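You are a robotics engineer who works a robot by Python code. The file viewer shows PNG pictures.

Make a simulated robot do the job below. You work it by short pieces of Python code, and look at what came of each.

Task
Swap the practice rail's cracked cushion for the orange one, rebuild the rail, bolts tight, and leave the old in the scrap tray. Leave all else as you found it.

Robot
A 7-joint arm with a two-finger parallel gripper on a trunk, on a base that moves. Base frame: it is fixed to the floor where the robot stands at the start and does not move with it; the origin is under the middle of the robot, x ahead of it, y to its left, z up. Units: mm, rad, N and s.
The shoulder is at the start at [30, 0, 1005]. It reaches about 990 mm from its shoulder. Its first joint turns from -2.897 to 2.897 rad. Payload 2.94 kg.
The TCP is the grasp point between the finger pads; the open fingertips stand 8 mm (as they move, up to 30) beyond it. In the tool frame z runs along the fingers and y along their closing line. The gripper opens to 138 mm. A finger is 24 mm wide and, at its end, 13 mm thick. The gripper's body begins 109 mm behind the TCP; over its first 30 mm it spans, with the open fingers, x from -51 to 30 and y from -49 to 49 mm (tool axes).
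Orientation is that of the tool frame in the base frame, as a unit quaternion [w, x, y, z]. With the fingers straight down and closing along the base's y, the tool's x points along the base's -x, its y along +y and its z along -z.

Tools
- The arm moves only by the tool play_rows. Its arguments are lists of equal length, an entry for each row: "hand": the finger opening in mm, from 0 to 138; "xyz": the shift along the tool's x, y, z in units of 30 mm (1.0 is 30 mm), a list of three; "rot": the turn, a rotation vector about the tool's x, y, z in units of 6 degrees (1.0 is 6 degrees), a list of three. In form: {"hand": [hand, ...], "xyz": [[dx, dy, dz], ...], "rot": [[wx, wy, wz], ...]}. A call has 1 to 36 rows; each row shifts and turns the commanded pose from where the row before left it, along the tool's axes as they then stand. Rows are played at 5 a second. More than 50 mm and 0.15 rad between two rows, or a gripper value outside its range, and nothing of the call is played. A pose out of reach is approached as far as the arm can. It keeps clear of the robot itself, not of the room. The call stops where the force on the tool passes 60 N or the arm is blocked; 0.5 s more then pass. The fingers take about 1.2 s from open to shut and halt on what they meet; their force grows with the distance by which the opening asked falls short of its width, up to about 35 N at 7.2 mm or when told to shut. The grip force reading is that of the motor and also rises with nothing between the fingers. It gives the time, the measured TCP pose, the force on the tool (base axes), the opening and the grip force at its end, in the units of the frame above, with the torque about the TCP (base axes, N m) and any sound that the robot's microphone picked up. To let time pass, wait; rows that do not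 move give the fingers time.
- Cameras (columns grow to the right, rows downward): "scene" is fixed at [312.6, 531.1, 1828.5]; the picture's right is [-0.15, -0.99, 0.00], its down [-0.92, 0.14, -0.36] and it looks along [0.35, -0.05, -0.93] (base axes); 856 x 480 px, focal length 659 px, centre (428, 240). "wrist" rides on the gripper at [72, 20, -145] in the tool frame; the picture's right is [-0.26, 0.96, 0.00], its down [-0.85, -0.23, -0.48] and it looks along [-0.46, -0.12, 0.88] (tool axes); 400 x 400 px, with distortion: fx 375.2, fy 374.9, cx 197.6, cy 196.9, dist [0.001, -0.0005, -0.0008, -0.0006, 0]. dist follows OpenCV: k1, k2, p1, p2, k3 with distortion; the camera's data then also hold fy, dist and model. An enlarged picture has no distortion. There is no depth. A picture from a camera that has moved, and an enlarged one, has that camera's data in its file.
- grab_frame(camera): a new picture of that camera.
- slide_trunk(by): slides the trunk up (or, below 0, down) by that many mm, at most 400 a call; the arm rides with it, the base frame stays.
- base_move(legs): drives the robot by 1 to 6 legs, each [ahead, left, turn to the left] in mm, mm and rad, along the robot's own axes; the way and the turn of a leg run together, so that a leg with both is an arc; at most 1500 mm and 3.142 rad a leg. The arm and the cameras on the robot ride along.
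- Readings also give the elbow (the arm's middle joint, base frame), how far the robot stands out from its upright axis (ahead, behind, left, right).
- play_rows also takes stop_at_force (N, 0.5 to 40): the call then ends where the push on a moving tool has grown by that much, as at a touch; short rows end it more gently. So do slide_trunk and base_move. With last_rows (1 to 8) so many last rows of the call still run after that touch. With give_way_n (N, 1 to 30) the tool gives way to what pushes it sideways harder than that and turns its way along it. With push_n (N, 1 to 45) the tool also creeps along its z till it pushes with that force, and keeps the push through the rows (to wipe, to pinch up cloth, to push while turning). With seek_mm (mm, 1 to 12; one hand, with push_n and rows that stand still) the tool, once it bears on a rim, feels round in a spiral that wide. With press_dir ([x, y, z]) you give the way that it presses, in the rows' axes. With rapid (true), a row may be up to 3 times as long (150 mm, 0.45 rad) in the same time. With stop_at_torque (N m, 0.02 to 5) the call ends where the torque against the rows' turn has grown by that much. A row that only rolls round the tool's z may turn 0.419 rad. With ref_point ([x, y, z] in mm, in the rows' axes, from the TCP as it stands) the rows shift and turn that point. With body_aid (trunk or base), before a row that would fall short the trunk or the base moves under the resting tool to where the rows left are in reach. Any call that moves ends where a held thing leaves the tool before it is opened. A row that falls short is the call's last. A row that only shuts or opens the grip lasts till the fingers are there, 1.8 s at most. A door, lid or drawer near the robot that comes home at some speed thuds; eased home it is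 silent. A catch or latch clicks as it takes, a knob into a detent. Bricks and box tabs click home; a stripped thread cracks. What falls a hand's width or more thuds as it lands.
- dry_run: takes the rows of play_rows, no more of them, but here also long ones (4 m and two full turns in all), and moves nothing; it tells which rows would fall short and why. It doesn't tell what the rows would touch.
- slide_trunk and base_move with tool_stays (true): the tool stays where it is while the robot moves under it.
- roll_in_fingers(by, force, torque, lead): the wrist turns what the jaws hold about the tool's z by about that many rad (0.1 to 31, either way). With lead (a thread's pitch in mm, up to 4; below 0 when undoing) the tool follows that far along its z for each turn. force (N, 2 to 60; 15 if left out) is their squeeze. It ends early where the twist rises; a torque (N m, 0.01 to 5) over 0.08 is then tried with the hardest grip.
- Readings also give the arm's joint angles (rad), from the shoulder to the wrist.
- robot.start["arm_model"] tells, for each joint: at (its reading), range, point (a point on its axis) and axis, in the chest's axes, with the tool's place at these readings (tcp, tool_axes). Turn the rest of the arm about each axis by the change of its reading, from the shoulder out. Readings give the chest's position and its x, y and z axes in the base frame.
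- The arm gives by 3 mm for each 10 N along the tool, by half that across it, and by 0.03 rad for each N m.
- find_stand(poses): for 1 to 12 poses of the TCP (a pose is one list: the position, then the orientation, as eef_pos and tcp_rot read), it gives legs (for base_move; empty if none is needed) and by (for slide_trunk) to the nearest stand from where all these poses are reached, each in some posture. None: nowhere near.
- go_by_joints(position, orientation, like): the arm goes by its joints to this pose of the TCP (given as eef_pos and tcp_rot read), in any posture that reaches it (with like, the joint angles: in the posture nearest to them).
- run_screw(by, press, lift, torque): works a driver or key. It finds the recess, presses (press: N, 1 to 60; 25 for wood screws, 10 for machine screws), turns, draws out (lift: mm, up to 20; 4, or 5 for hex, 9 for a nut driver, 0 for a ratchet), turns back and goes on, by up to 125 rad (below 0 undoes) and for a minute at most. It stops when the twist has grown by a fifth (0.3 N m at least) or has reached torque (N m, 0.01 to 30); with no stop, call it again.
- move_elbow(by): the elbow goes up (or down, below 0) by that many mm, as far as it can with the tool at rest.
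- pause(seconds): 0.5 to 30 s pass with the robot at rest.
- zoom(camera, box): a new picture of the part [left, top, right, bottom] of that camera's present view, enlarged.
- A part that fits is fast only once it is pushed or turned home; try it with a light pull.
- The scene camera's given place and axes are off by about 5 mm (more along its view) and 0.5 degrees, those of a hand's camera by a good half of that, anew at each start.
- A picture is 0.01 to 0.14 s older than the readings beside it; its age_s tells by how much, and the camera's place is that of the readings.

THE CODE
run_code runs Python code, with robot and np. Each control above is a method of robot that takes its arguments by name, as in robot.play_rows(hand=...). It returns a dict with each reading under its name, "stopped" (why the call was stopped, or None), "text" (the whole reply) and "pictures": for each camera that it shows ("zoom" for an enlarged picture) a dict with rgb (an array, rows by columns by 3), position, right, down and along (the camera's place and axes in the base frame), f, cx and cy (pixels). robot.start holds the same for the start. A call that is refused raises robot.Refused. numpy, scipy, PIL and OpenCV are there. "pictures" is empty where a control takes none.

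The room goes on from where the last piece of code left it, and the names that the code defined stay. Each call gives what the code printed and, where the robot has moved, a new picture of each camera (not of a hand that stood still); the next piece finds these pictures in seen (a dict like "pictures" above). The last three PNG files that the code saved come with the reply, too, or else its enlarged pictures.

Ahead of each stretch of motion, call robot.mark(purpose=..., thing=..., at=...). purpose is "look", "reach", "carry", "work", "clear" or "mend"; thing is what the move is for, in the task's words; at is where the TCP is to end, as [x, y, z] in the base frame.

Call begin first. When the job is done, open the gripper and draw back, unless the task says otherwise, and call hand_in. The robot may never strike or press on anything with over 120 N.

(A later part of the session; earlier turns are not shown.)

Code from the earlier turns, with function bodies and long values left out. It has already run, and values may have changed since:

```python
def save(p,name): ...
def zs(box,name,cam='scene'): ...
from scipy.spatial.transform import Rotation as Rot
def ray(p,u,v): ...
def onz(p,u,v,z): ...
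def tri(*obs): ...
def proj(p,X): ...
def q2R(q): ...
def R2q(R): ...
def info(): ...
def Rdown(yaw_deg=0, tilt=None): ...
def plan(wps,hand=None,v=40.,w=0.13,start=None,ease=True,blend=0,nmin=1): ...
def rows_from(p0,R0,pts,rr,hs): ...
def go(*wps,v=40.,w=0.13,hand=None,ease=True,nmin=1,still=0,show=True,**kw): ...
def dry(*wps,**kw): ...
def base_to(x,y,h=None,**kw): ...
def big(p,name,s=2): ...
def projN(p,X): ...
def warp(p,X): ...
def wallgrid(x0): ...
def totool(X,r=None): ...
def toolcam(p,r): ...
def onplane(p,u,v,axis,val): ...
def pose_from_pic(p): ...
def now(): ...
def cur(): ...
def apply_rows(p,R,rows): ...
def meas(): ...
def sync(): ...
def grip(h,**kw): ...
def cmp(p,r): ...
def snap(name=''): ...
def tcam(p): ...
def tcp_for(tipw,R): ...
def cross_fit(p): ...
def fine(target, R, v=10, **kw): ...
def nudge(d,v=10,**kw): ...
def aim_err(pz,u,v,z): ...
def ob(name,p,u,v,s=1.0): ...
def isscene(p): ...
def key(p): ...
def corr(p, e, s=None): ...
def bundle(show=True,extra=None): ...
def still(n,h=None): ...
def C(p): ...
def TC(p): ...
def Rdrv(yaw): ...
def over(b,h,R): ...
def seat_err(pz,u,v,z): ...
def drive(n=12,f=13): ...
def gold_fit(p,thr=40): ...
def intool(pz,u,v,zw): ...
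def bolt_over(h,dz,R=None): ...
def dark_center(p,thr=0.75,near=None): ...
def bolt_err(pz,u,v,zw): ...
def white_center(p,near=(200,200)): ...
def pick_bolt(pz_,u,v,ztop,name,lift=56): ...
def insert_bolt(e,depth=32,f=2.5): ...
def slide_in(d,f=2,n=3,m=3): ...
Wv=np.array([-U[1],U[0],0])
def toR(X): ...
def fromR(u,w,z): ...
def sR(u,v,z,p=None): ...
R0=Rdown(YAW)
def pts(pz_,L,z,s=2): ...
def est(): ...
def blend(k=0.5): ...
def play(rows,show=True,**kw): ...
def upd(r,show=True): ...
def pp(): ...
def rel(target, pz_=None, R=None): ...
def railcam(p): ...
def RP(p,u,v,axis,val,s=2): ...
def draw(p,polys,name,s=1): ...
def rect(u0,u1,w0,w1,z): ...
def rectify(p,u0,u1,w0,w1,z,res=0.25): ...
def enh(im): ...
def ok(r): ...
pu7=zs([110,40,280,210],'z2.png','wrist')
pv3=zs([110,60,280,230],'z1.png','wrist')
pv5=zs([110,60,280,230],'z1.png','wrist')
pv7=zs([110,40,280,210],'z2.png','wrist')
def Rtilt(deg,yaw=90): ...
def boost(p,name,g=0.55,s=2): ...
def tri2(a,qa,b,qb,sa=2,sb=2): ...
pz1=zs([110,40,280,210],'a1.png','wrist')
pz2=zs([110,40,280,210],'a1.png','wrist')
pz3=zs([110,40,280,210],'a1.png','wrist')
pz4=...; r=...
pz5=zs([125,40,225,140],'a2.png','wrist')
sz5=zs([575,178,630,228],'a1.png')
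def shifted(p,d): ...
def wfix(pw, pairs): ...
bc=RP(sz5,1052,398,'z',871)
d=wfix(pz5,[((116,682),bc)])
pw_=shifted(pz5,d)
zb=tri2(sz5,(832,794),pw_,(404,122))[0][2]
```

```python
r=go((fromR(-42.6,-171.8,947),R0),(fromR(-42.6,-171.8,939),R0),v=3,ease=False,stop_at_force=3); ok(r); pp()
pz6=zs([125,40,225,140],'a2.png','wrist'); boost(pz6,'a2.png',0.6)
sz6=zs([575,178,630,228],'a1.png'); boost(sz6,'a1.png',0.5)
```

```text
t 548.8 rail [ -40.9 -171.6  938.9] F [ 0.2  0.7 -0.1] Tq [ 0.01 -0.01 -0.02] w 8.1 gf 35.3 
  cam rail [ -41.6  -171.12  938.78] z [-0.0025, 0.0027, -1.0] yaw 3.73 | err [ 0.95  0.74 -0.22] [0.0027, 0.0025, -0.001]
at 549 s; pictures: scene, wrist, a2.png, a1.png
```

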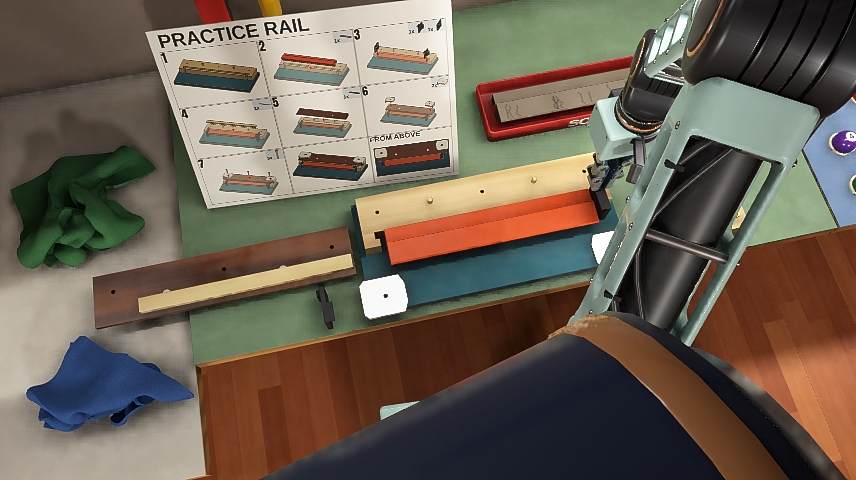

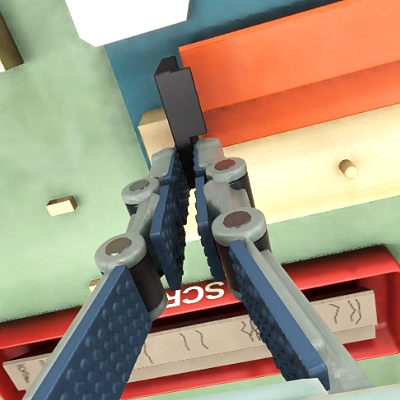

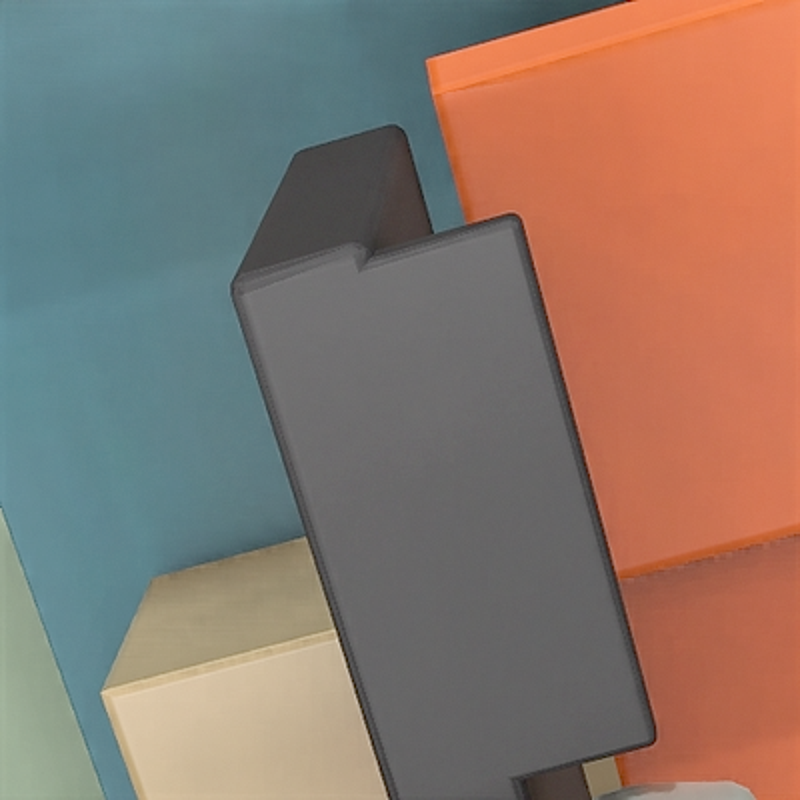

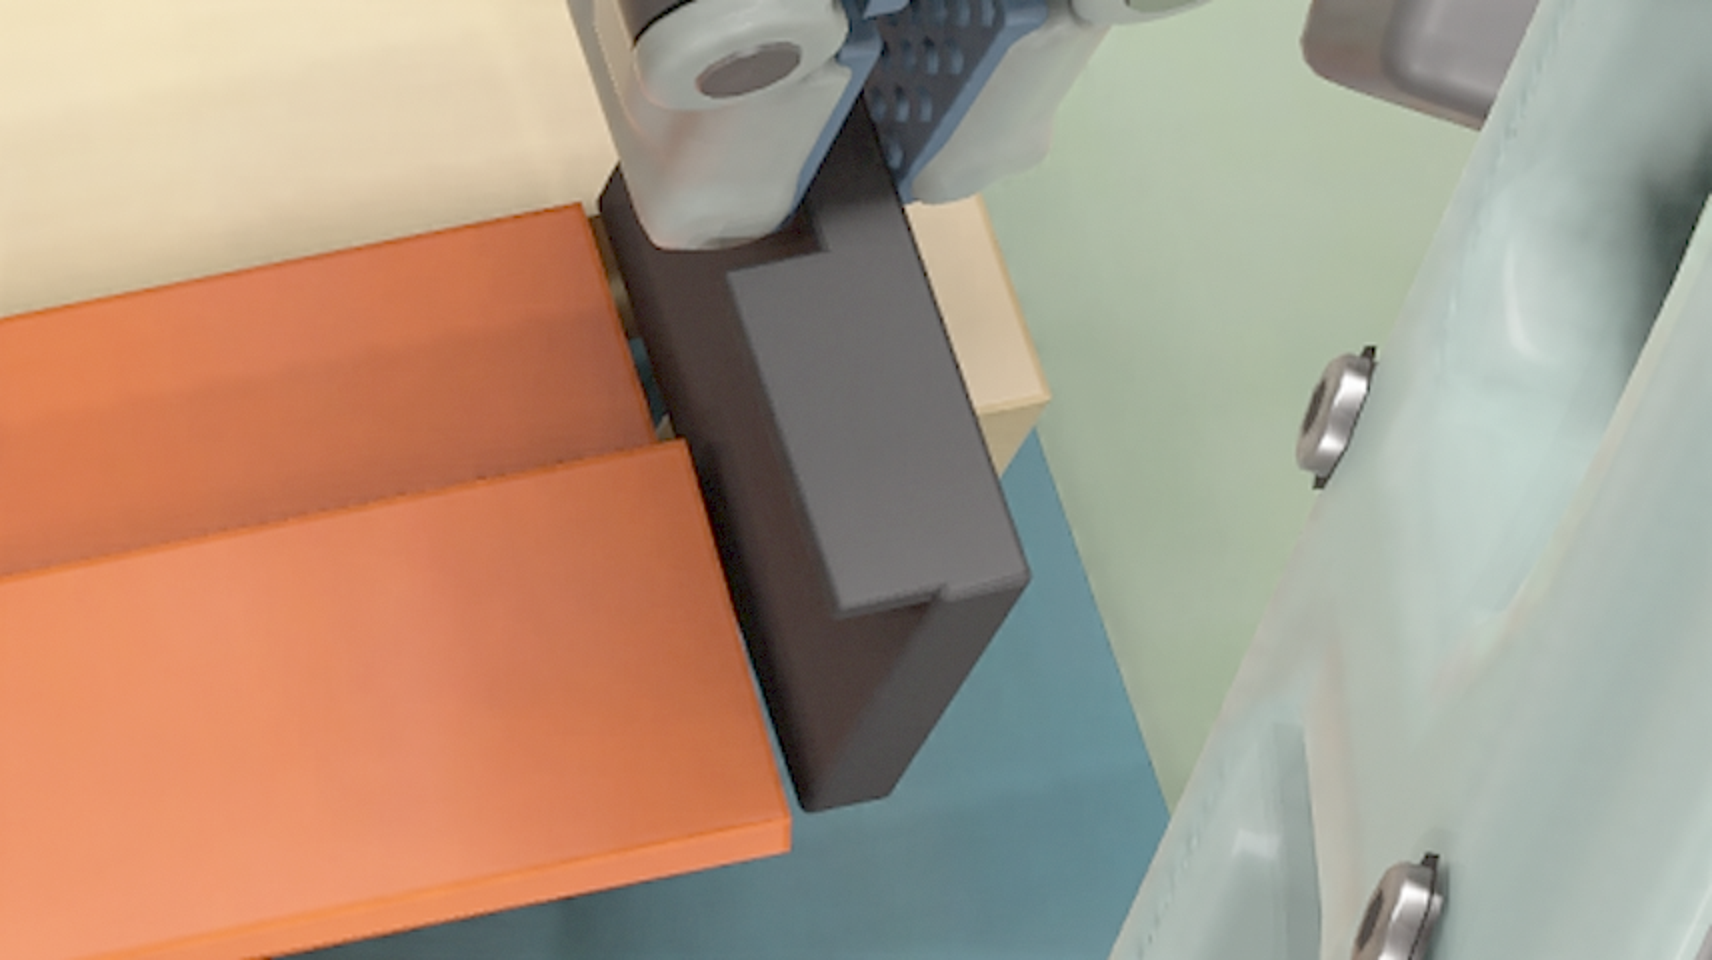

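```python
d=wfix(pz6,[((102,693),bc),((426,59),(-91.78,-164.94,876.48))]); print(d); pw_=shifted(pz6,d)
for nm,a,b in (('bot in',(803,815),(404,122)),('bot out',(890,796),(295,151)),('top out',(1031,577),(231,287)),('nose',(790,851),(426,59)),('lip rear',(725,271),(657,742)),('body',(1052,398),(102,693))):
    print(nm,tri2(sz6,a,pw_,b))
zb=tri2(sz6,(803,815),pw_,(404,122))[0][2]
print('bot rear in',RP(sz6,596,203,'z',zb))
```

```text
[ 0.15 -0.77  0.41]
bot in (array([ -88.24, -167.6 ,  874.54]), np.float64(0.02))
bot out (array([ -88.32, -174.98,  874.91]), np.float64(0.15))
top out (array([ -87.62, -175.02,  918.32]), np.float64(0.02))
nose (array([ -91.74, -164.93,  876.45]), np.float64(0.09))
lip rear (array([ -57.58, -159.16,  919.07]), np.float64(0.05))
body (array([ -55.68, -200.39,  871.21]), np.float64(0.01))
bot rear in [ -32.   -167.42  874.54]
at 549 s; pictures: none, as the robot has not moved
```

```python
r=go((fromR(-43.3,-171.2,937),R0),(fromR(-43.3,-171.2,930),R0),v=1.5,ease=False,stop_at_force=3); pp()
if ok(r):
    r=go((fromR(-43.3,-171.2,903),R0),v=4,ease=False,stop_at_force=4); pp()
pz7=zs([110,60,280,230],'a2.png','wrist'); boost(pz7,'a2.png',0.6)
sz7=zs([575,178,630,228],'a1.png'); boost(sz7,'a1.png',0.5)
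```

```text
t 550.4 rail [ -42.  -171.1  931.2] F [ 0.3 -0.1  0.8] Tq [-0.04 -0.04 -0.01] w 8.1 gf 34.7 
  cam rail [ -42.32 -171.    930.33] z [0.0009, 0.0024, -1.0] yaw 3.67 | err [0.96 0.26 0.33] [0.0024, -0.0009, -0.0022]
t 551.3 rail [ -42.1 -171.1  931.1] F [-0.4 -0.1  0.4] Tq [ 0.   -0.02  0.01] w 8.1 gf 34.5 stopped in row 2: the force on the tool changed by as much as was asked
  cam rail [ -42.43 -170.89  930.26] z [0.0001, 0.0029, -1.0] yaw 3.68 | err [ 0.85  0.36 -0.42] [0.0029, -0.0001, -0.0019]
at 551 s; pictures: scene, wrist, a2.png, a1.png
```

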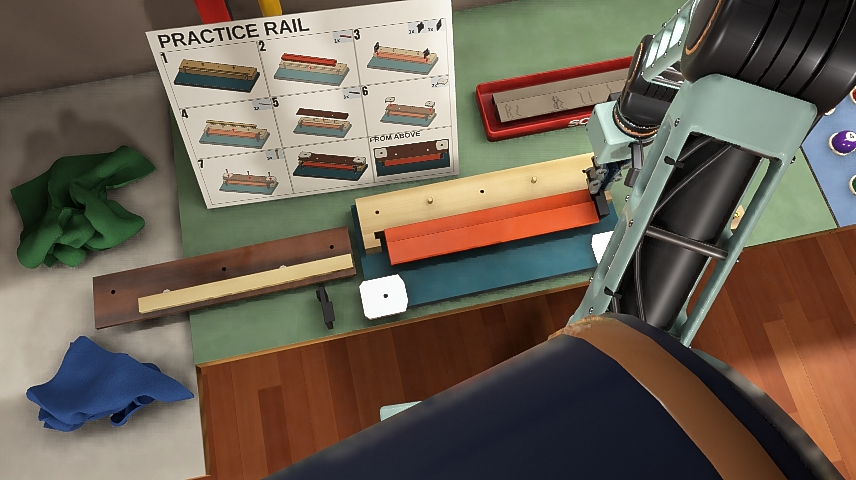

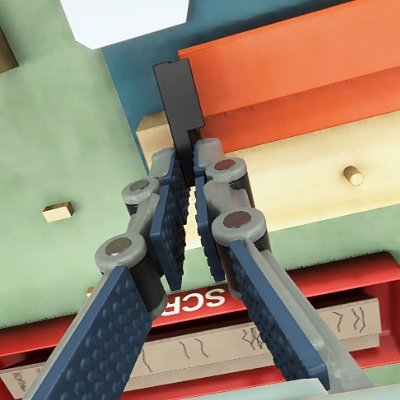

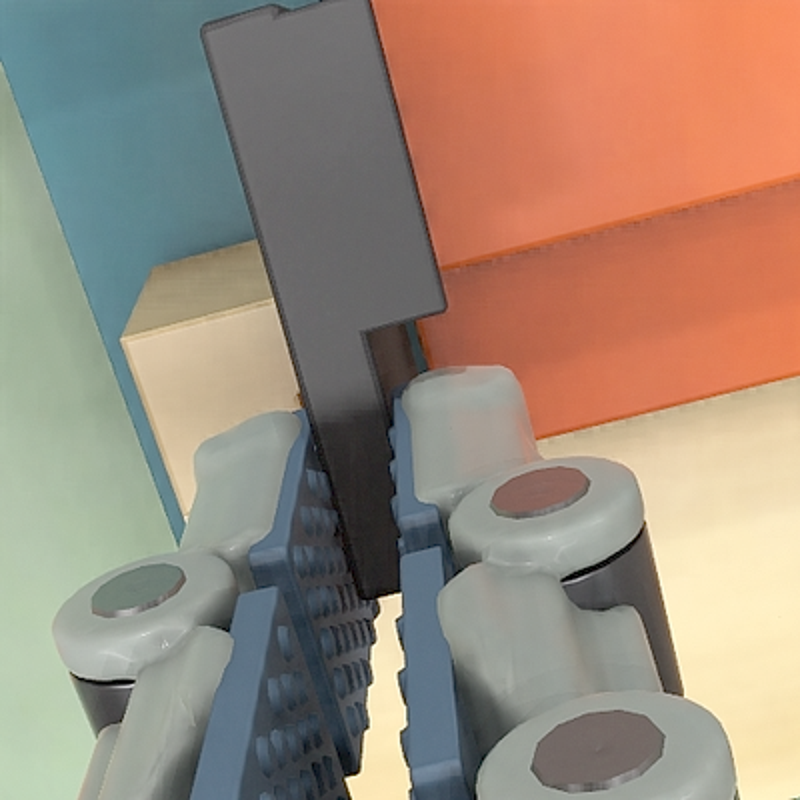

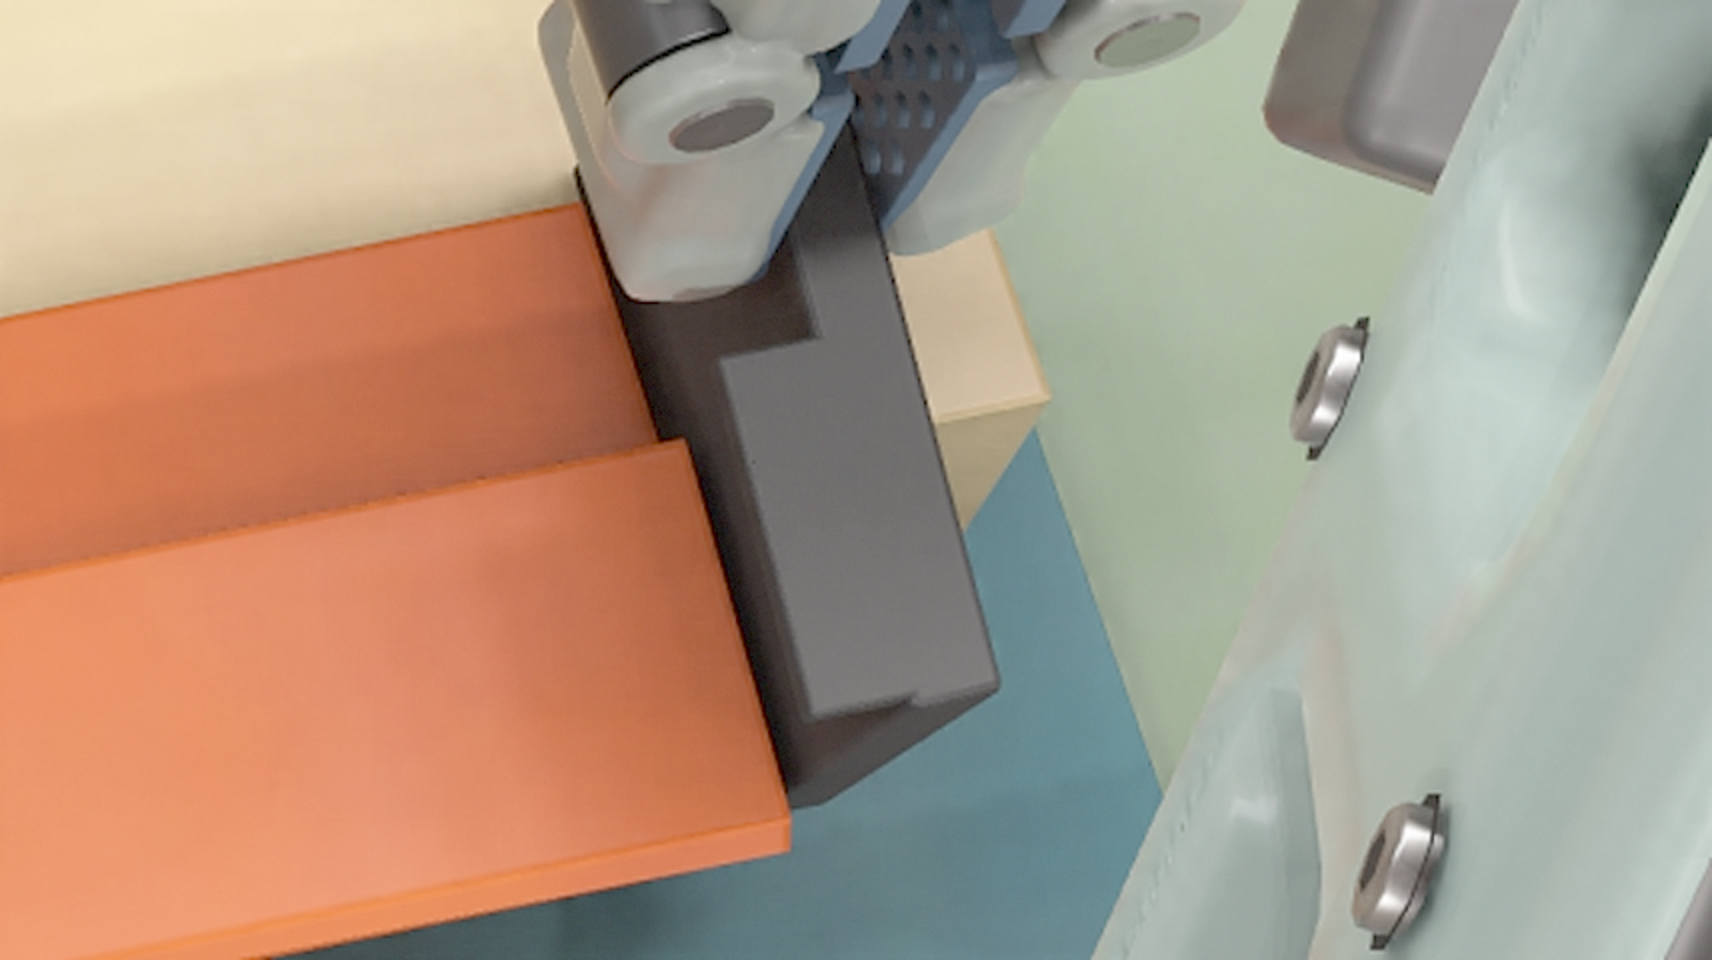

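```python
d=wfix(pz7,[((120,341),bc)]); print(d); pw_=shifted(pz7,d)
T1_=tri2(sz7,(1000,684),pw_,(200,27)); T2_=tri2(sz7,(718,358),pw_,(447,310)); T3_=tri2(sz7,(822,336),pw_,(362,334))
print('top out',T1_,'lip rear',T2_,'lip root',T3_)
print('bot rear in',RP(sz7,574,172,'w',-166.8),'bot front out',RP(sz7,826,802,'w',-174.5))
print('top rear out',RP(pw_,363,600,'w',-174.6))
pz8=zs([125,40,225,140],'a2.png','wrist'); boost(pz8,'a2.png',0.6)
pz9=zs([150,130,230,210],'a3.png','wrist'); boost(pz9,'a3.png',0.5)
```

```text
[ 0.24 -0.77  0.25]
top out (array([ -91.97, -174.32,  907.05]), np.float64(0.28)) lip rear (array([ -62.13, -158.94,  912.21]), np.float64(0.09)) lip root (array([ -62.22, -167.33,  912.92]), np.float64(0.06))
bot rear in [ -28.53 -166.8   873.64] bot front out [ -83.23 -174.5   861.91]
top rear out [ -35.67 -174.6   914.81]
at 551 s; pictures: a2.png, a3.png
```

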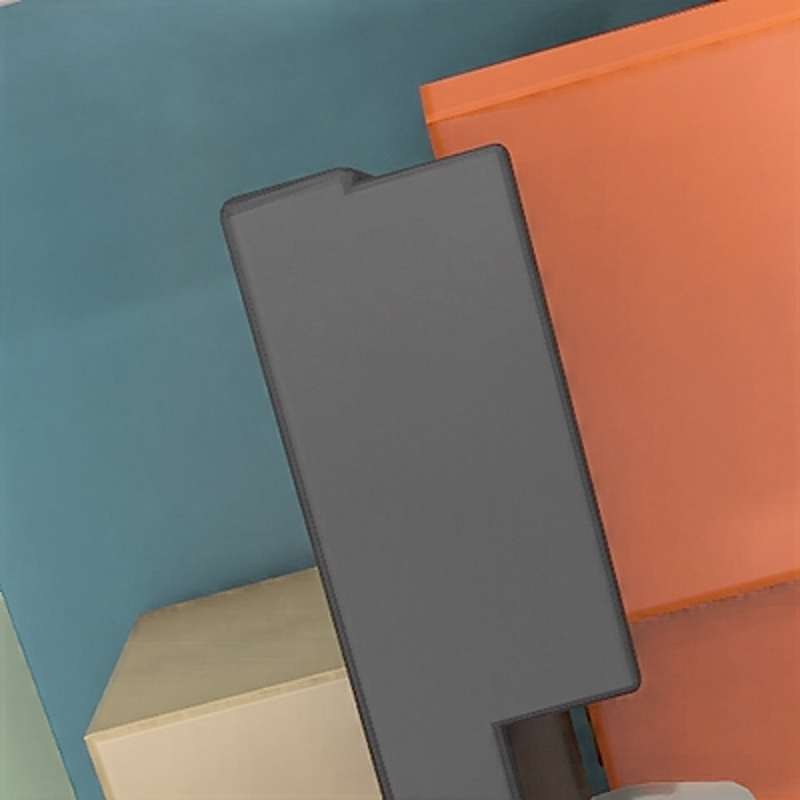

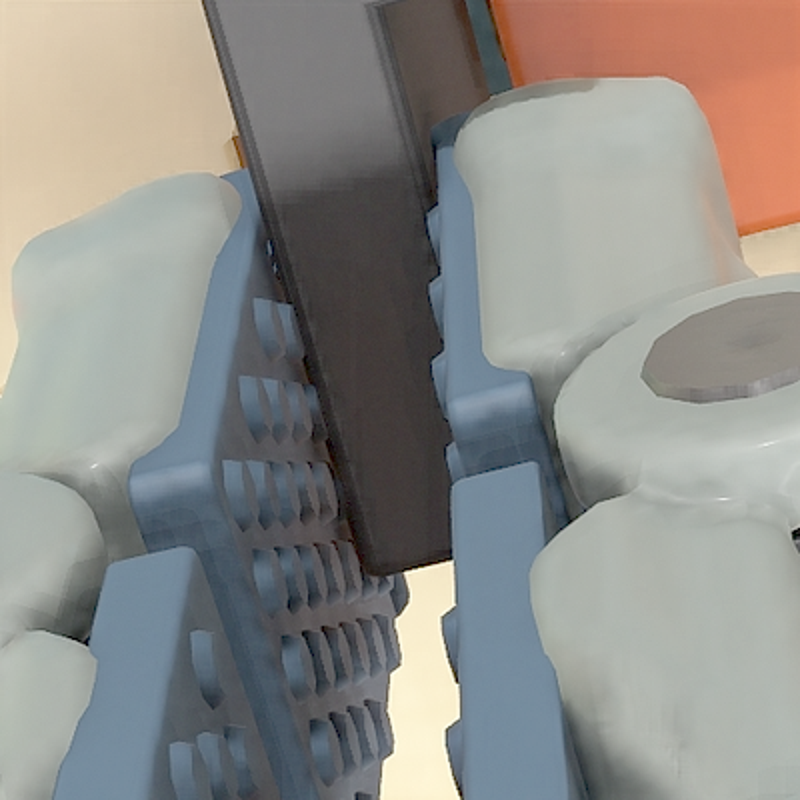

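```python
boost(pu7,'a1.png',0.45); boost(pv7,'a2.png',0.45); boost(pv3,'a3.png',0.5)
```

```text
at 551 s; pictures: a1.png, a2.png, a3.png
```

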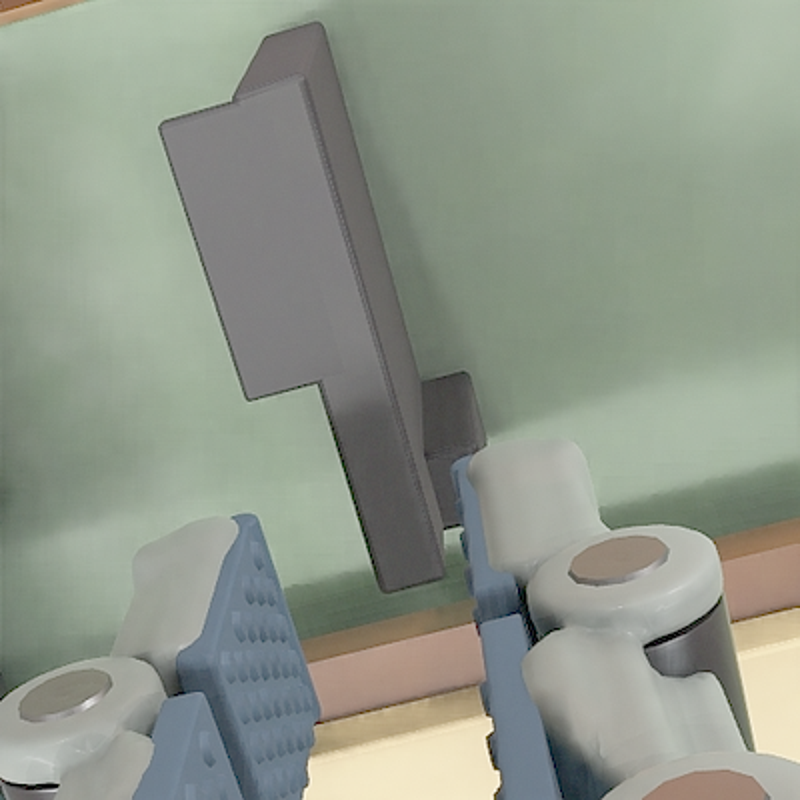

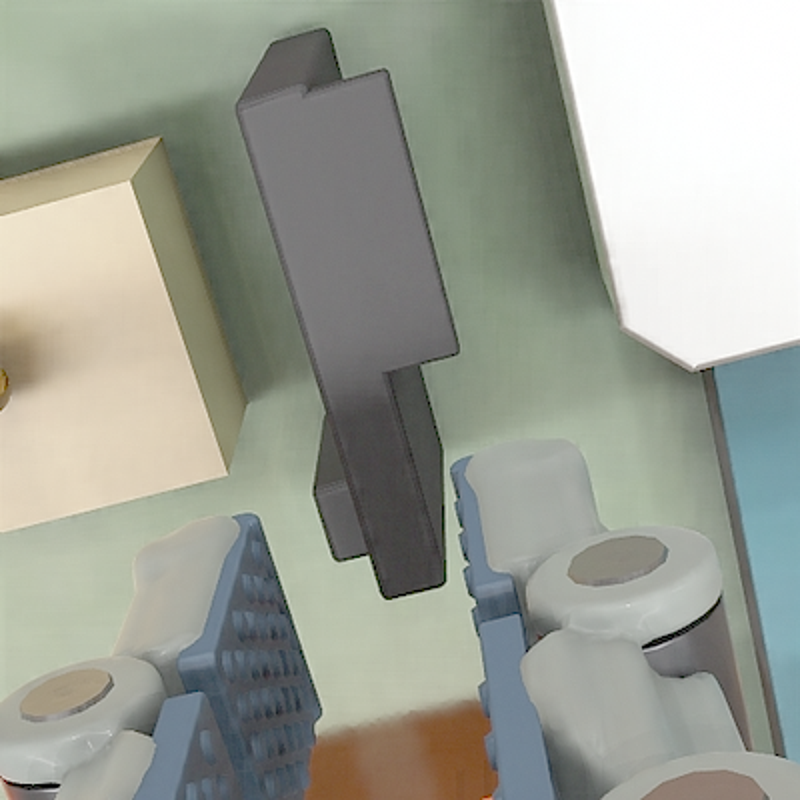

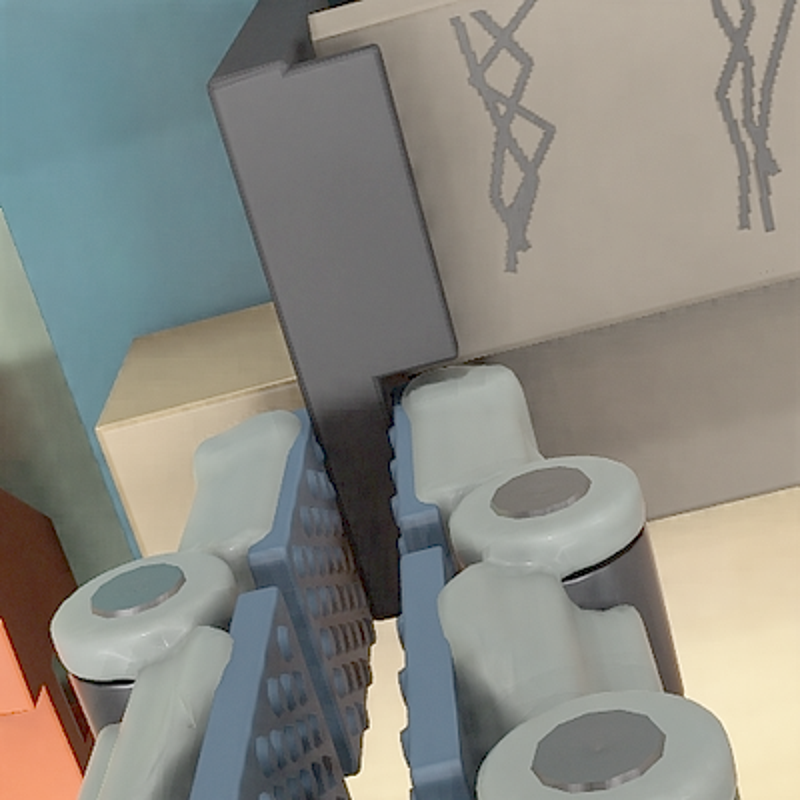

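```python
zt=866.3
top=pts(pu7,[(305,74),(444,579),(381,593),(232,96),(158,123),(247,402)],zt); print(top)
print('bottom front',pts(pu7,[(323,21),(266,36)],821.5))
wo=top[:2,1].mean()
print('tongue root: bottom',RP(pu7,421,383,'w',wo),'top front',RP(pu7,427,460,'w',wo))
print('tongue bottom outer front',pts(pu7,[(469,371),(421,383)],821.5))
for z in (847,849,851): print(z,pts(pu7,[(487,446),(427,460),(458,526)],z))
# right piece: two views
print(tri2(pz1,(313,490),pz2,(294,578)),tri2(pz1,(335,563),pz2,(320,655)),tri2(pz1,(383,602),pz2,(371,703)),tri2(pz1,(236,106),pz2,(205,169)))
```

```text
[[-155.76  280.07  866.3 ]
 [ -99.25  280.12  866.3 ]
 [ -99.4   272.69  866.3 ]
 [-155.61  272.39  866.3 ]
 [-155.03  264.38  866.3 ]
 [-124.96  264.48  866.3 ]]
bottom front [[-155.82  280.06  821.5 ]
 [-155.94  272.83  821.5 ]]
tongue root: bottom [-108.07  280.09  818.76] top front [-105.95  280.09  844.1 ]
tongue bottom outer front [[-108.85  286.91  821.5 ]
 [-108.89  280.28  821.5 ]]
847 [[-106.81  287.82  847.  ]
 [-106.94  280.32  847.  ]
 [ -97.63  281.91  847.  ]]
849 [[-107.5   287.9   849.  ]
 [-107.63  280.47  849.  ]
 [ -98.4   282.04  849.  ]]
851 [[-108.19  287.98  851.  ]
 [-108.32  280.62  851.  ]
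 [ -99.18  282.18  851.  ]]
(array([ -91.55, -264.37,  827.67]), np.float64(0.13)) (array([ -80.41, -264.39,  827.3 ]), np.float64(0.36)) (array([ -79.52, -257.55,  842.52]), np.float64(0.33)) (array([-141.65, -259.2 ,  830.72]), np.float64(0.15))
at 551 s; pictures: none, as the robot has not moved
```

```python
from scipy.optimize import least_squares
d6=wfix(pz6,[((102,693),bc),((426,59),(-91.78,-164.94,876.48))]); w6=shifted(pz6,d6)
Mp={}
for nm,a,b in (('topout',(1031,577),(231,287)),('lipf',(838,617),(520,213)),('lipr',(725,271),(657,742)),('root',(828,250),(510,778)),('botout',(890,796),(295,151)),('botin',(803,815),(404,122))):
    Mp[nm],e=tri2(sz6,a,w6,b); print(nm,Mp[nm],e)
Mp['botrear']=RP(sz6,596,203,'z',875.2); print(Mp['botrear'])
def projR(p,X,s=2): return np.array(projN(C(p),fromR(*X)))*s
def fitpose(obs,c0):
    def f(x):
        Rr=Rot.from_rotvec(x[3:]); return np.concatenate([projR(p,Rr.apply(Mp[n]-c0)+c0+x[:3])-np.array(q) for n,p,q in obs])
    o=least_squares(f,np.zeros(6),x_scale=[1,1,1,.02,.02,.02]); return o.x,o.fun
d8=wfix(pz8,[((84,738),bc),((419,87),(-91.78,-164.94,876.48))]); w8=shifted(pz8,d8); print(d8)
obs=[('topout',sz7,(1000,684)),('topout',w8,(219,208)),('lipf',sz7,(810,722)),('lipf',w8,(507,143)),('lipr',sz7,(718,358)),('lipr',w8,(640,689)),('root',sz7,(822,336)),('root',w8,(494,723)),('botout',sz7,(826,802)),('botrear',sz7,(574,172))]
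c0=Mp['botrear']; x,res=fitpose(obs,c0); print(x[:3],np.degrees(x[3:]),res.round(1)); print('rear bottom corner now',c0+x[:3])
```

```text
topout [ -87.62 -175.02  918.32] 0.02
lipf [ -87.41 -159.21  917.94] 0.33
lipr [ -57.58 -159.16  919.07] 0.05
root [ -57.41 -167.9   918.55] 0.08
botout [ -88.32 -174.98  874.91] 0.15
botin [ -88.24 -167.6   874.54] 0.02
[ -32.27 -167.17  875.2 ]
[ 0.27 -0.77  0.48]
[ 3.46  0.73 -0.6 ] [  0.74 -11.3   -0.13] [ 0.1  1.5  2.9  4.2 -2.2 -0.5 -1.6 -4.9  1.9 -0.4  0.9 -1.7  0.1  0.7 -2.1  3.9  0.8  1.1 -0.3 -0.4]
rear bottom corner now [ -28.81 -166.44  874.6 ]
at 551 s; pictures: none, as the robot has not moved
```

```python
P=fromR(*(c0+x[:3])); c,Rc=cur(); dR=Rot.from_rotvec(np.radians(10.4)*Wv)
tgtP=fromR(-32.8,-166.5,875.5)
cn=tgtP+dR.apply(c-P); RE=dR*Rc; print(toR(c),toR(cn))
mid=(P+tgtP)/2+[0,0,1.5]+Rot.from_rotvec(np.radians(5.2)*Wv).apply(c-P)
print(dry((cn,RE))) if 'dry' in globals() else None
```

```text
[ -43.3  -171.2   930.68] [ -36.93 -171.26  933.27]
3 every row is in reach
None
at 551 s; pictures: scene, wrist
```

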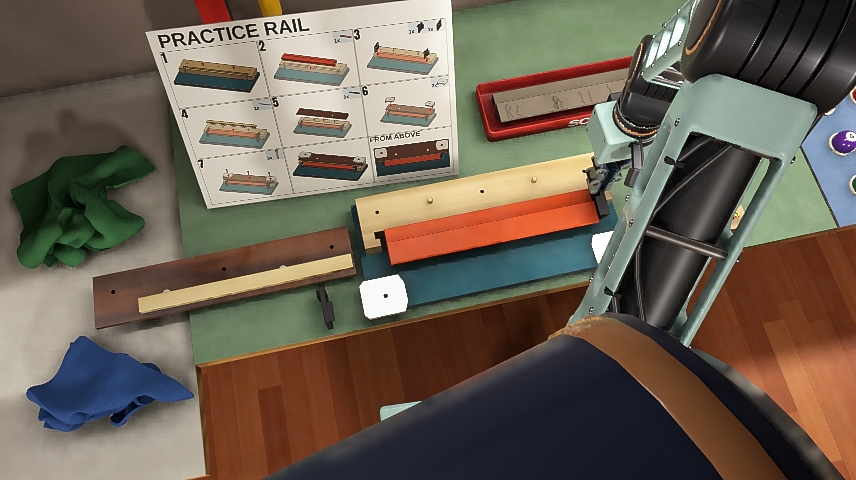

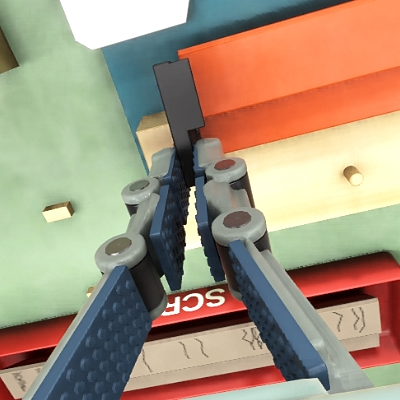

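```python
robot.mark(purpose='mend',thing='right end piece, pivoted in the pads',at=cn.tolist())
Rm=Rot.from_rotvec(np.radians(5.2)*Wv)*Rc
r=go((mid+[0,0,2],Rm),(cn+[0,0,4],RE),(cn,RE),v=3,w=0.035,still=1); ok(r); pp()
pz10=zs([125,40,225,140],'a2.png','wrist'); boost(pz10,'a2.png',0.6)
sz10=zs([575,178,630,228],'a1.png'); boost(sz10,'a1.png',0.5)
```

```text
t 553.4 rail [ -34.7 -171.6  932. ] F [-0.4  0.1 -0.7] Tq [-0.01  0.03 -0.01] w 8.1 gf 34.5 
  cam rail [ -36.18 -172.63  932.26] z [-0.1784, -0.0133, -0.9839] yaw 3.55 | err [ 0.84 -1.32 -1.02] [-0.0022, -0.0018, -0.0041]
at 553 s; pictures: scene, wrist, a2.png, a1.png
```

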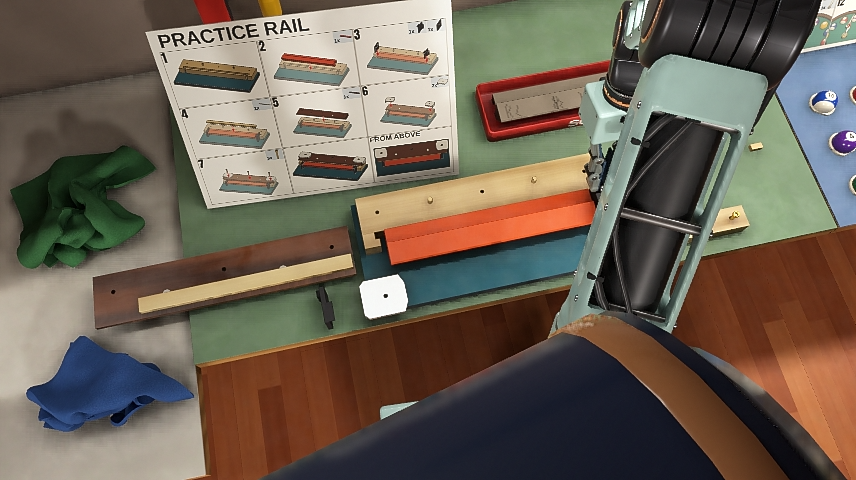

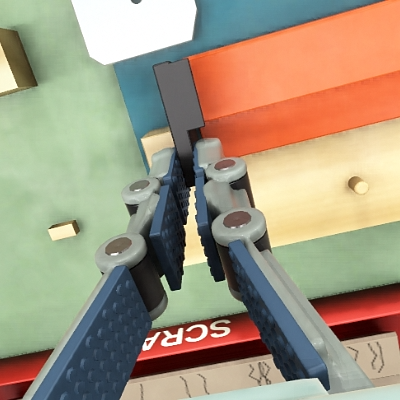

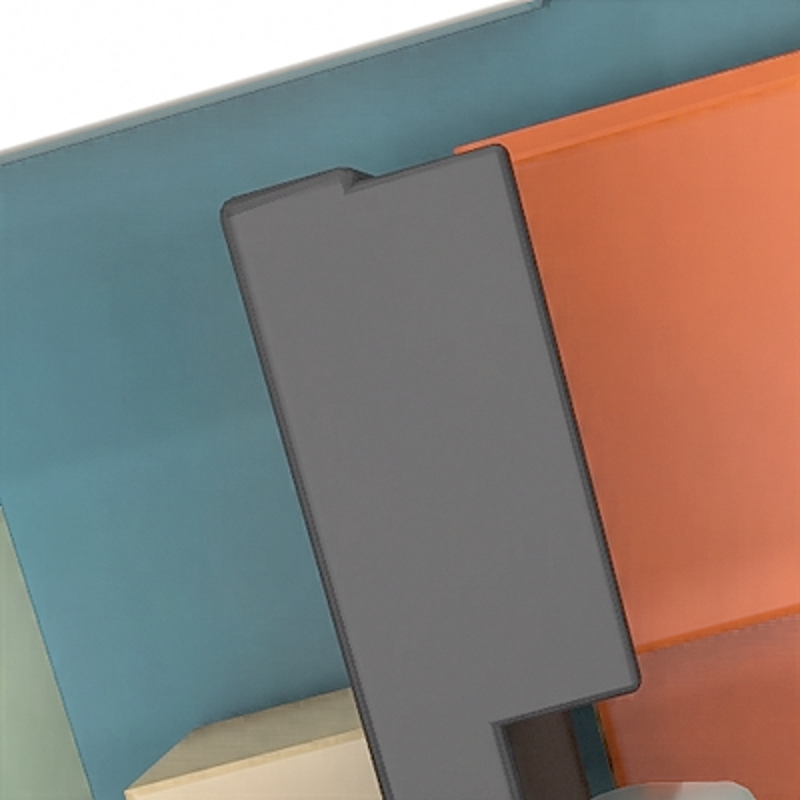

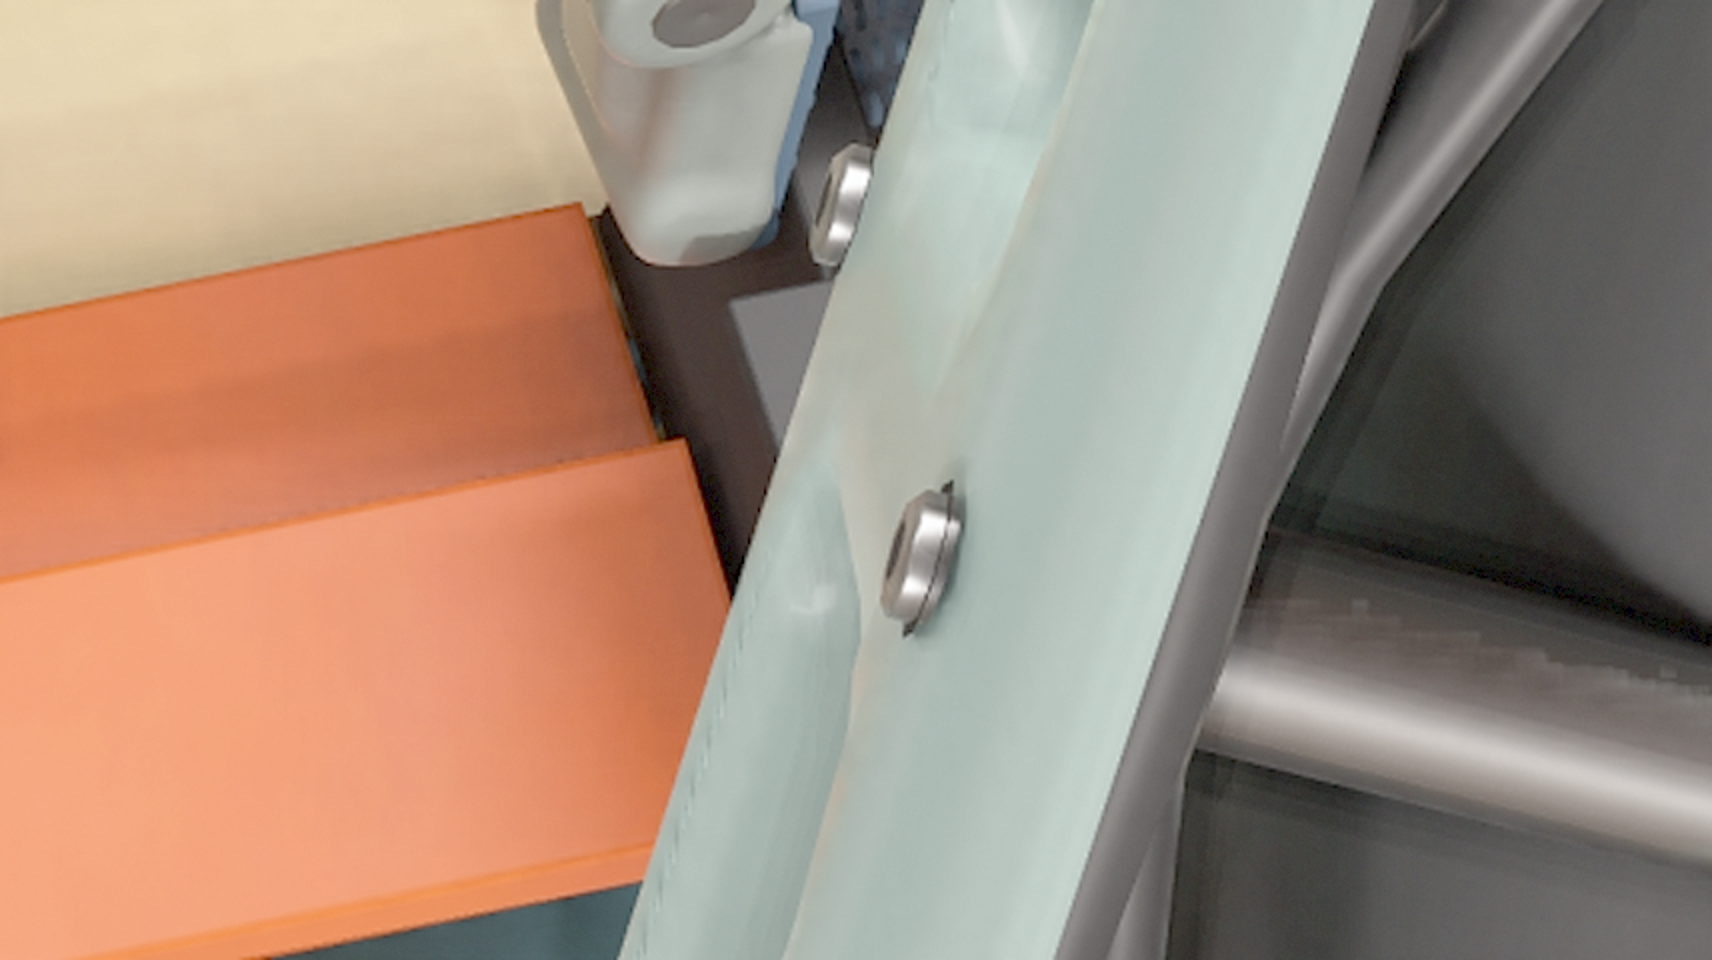

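```python
def camM(p):
    q=C(p); return np.stack([q['right'],q['down'],q['along']],1),np.array(q['position'])
Rr=Rot.from_rotvec(x[3:]); M8,o8=camM(w8)
Pc={n:M8.T@(fromR(*(Rr.apply(Mp[n]-c0)+c0+x[:3]))-o8) for n in Mp}
NOSE=(-91.78,-164.94,876.48)
def piece_now(pw,pairs,scene=None):
    def f(d):
        q=shifted(pw,d); res=[projR(q,X)-np.array(uv) for uv,X in pairs]
        if scene:
            M,o=camM(q); res+=[projR(sp,toR(M@Pc[n]+o))-np.array(uv) for n,sp,uv in scene]
        return np.concatenate(res+[d*1.0])
    o_=least_squares(f,np.zeros(3)); M,o=camM(shifted(pw,o_.x)); print('shift',o_.x,'res',o_.fun.round(1))
    return {n:toR(M@Pc[n]+o) for n in Pc}
Q=piece_now(pz10,[((124,793),bc),((453,151),NOSE)],[('lipr',sz10,(728,301))])
for n in Q: print(n,Q[n],Q[n]-Mp[n])
```

```text
shift [-0.71  0.87  0.24] res [ 0.1  2.2 -0.3 -1.3  0.3 -0.9 -0.7  0.9  0.2]
topout [ -89.82 -174.64  916.94] [-2.21  0.38 -1.38]
lipf [ -89.52 -158.84  916.68] [-2.12  0.38 -1.26]
lipr [ -59.72 -158.95  918.33] [-2.14  0.21 -0.75]
root [ -59.59 -167.68  917.74] [-2.18  0.22 -0.81]
botout [ -89.79 -174.26  873.53] [-1.47  0.72 -1.39]
botin [ -89.66 -166.88  873.21] [-1.42  0.72 -1.33]
botrear [ -33.7  -166.75  874.83] [-1.44  0.42 -0.37]
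at 553 s; pictures: none, as the robot has not moved
```

```python
c=toR(cur()[0])
r=go((fromR(c[0]+0.7,c[1]+0.5,c[2]-2),RE),v=1.2,ease=False,still=1); ok(r); pp()
pz11=zs([125,50,225,150],'a2.png','wrist'); boost(pz11,'a2.png',0.6)
sz11=zs([575,178,630,228],'a1.png'); boost(sz11,'a1.png',0.5)
```

```text
t 554.2 rail [ -35.  -171.2  930.8] F [-0.1  1.1  0.8] Tq [ 0.03  0.03 -0.03] w 8.1 gf 35.0 
  cam rail [ -36.36 -171.18  929.1 ] z [-0.181, -0.0114, -0.9834] yaw 3.66 | err [-0.1  -0.43 -2.17] [0.0001, 0.0008, -0.0022]
at 554 s; pictures: scene, wrist, a2.png, a1.png
```

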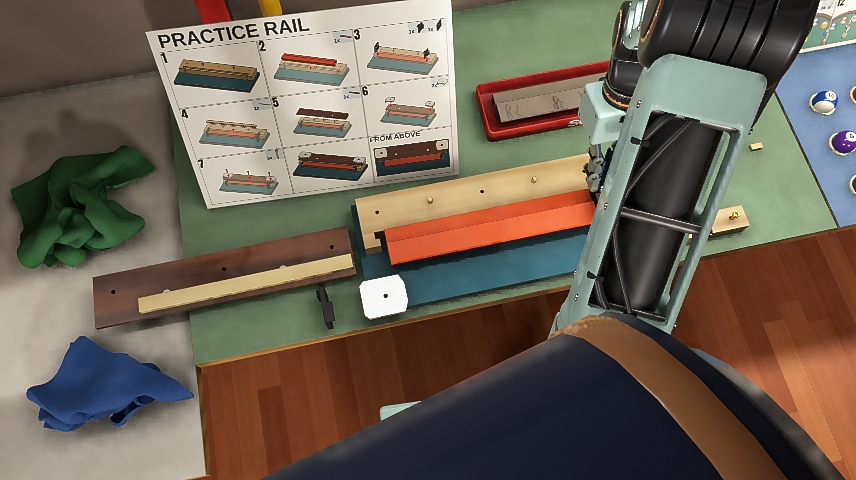

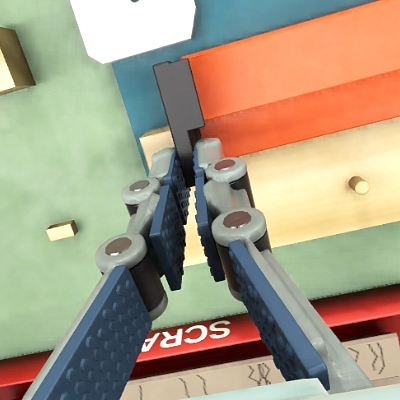

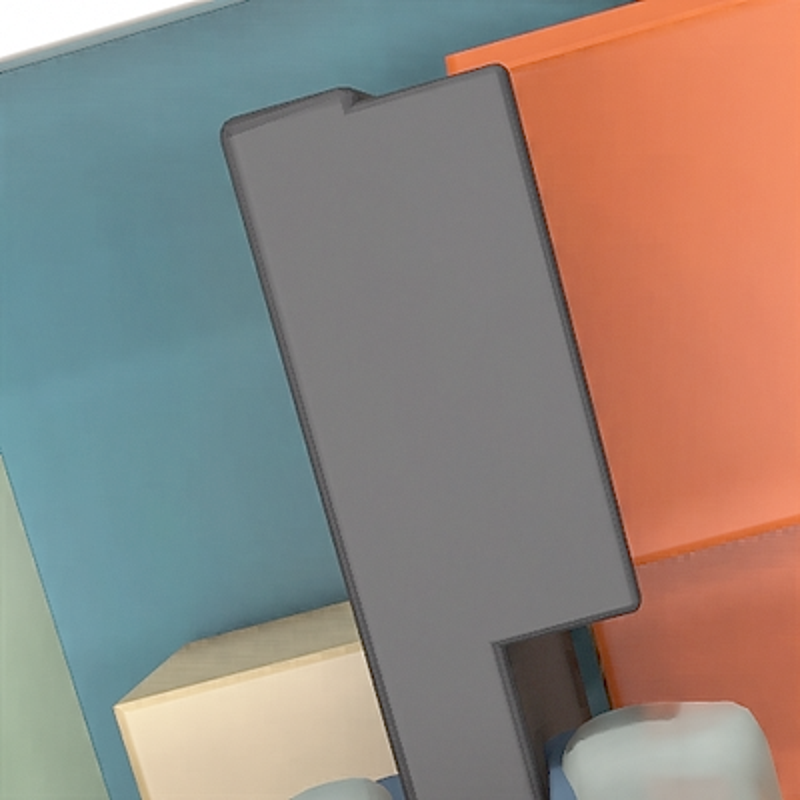

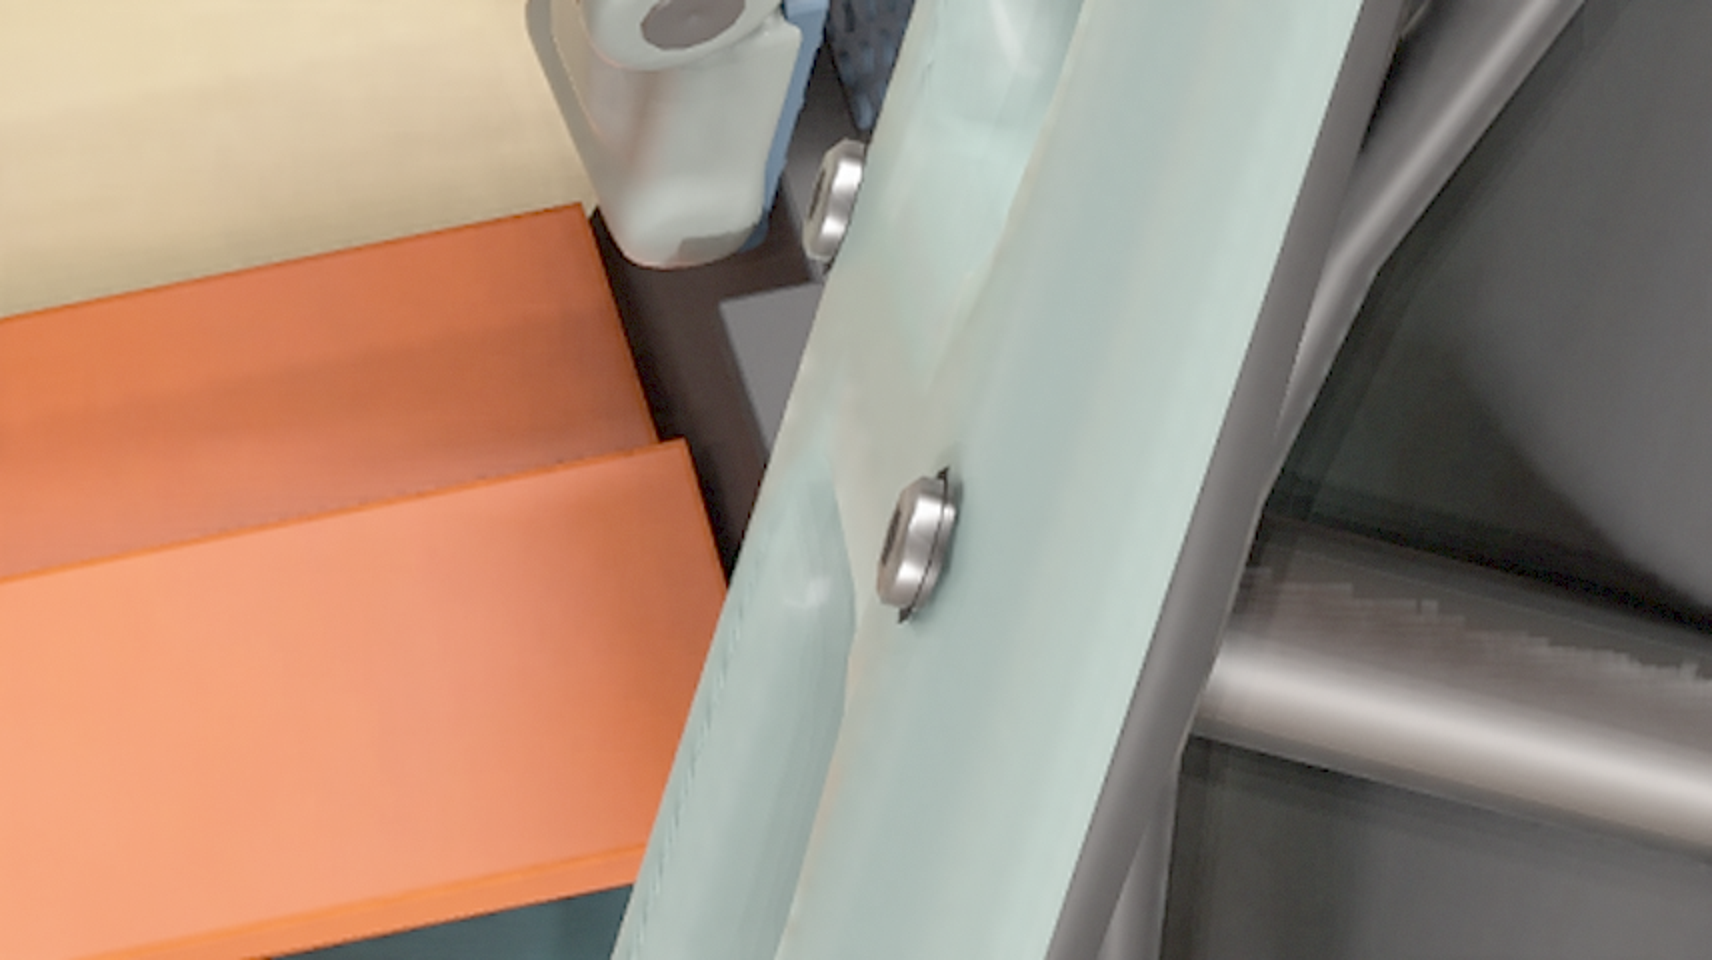

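```python
Q=piece_now(pz11,[((113,707),bc),((445,58),NOSE)],[('lipr',sz11,(719,303))])
for n in Q: print(n,Q[n],Q[n]-Mp[n])
```

```text
shift [ 0.47 -0.47  1.22] res [-0.2  2.8  0.8 -1.3 -0.8 -1.5  0.5 -0.5  1.2]
topout [ -88.94 -174.67  914.89] [-1.32  0.35 -3.43]
lipf [ -88.67 -158.86  914.67] [-1.27  0.35 -3.27]
lipr [ -58.87 -158.92  916.24] [-1.29  0.24 -2.83]
root [ -58.72 -167.65  915.63] [-1.31  0.25 -2.92]
botout [ -89.01 -174.18  871.48] [-0.69  0.8  -3.44]
botin [ -88.9  -166.8   871.18] [-0.66  0.8  -3.36]
botrear [ -32.94 -166.57  872.66] [-0.68  0.6  -2.54]
at 554 s; pictures: none, as the robot has not moved
```

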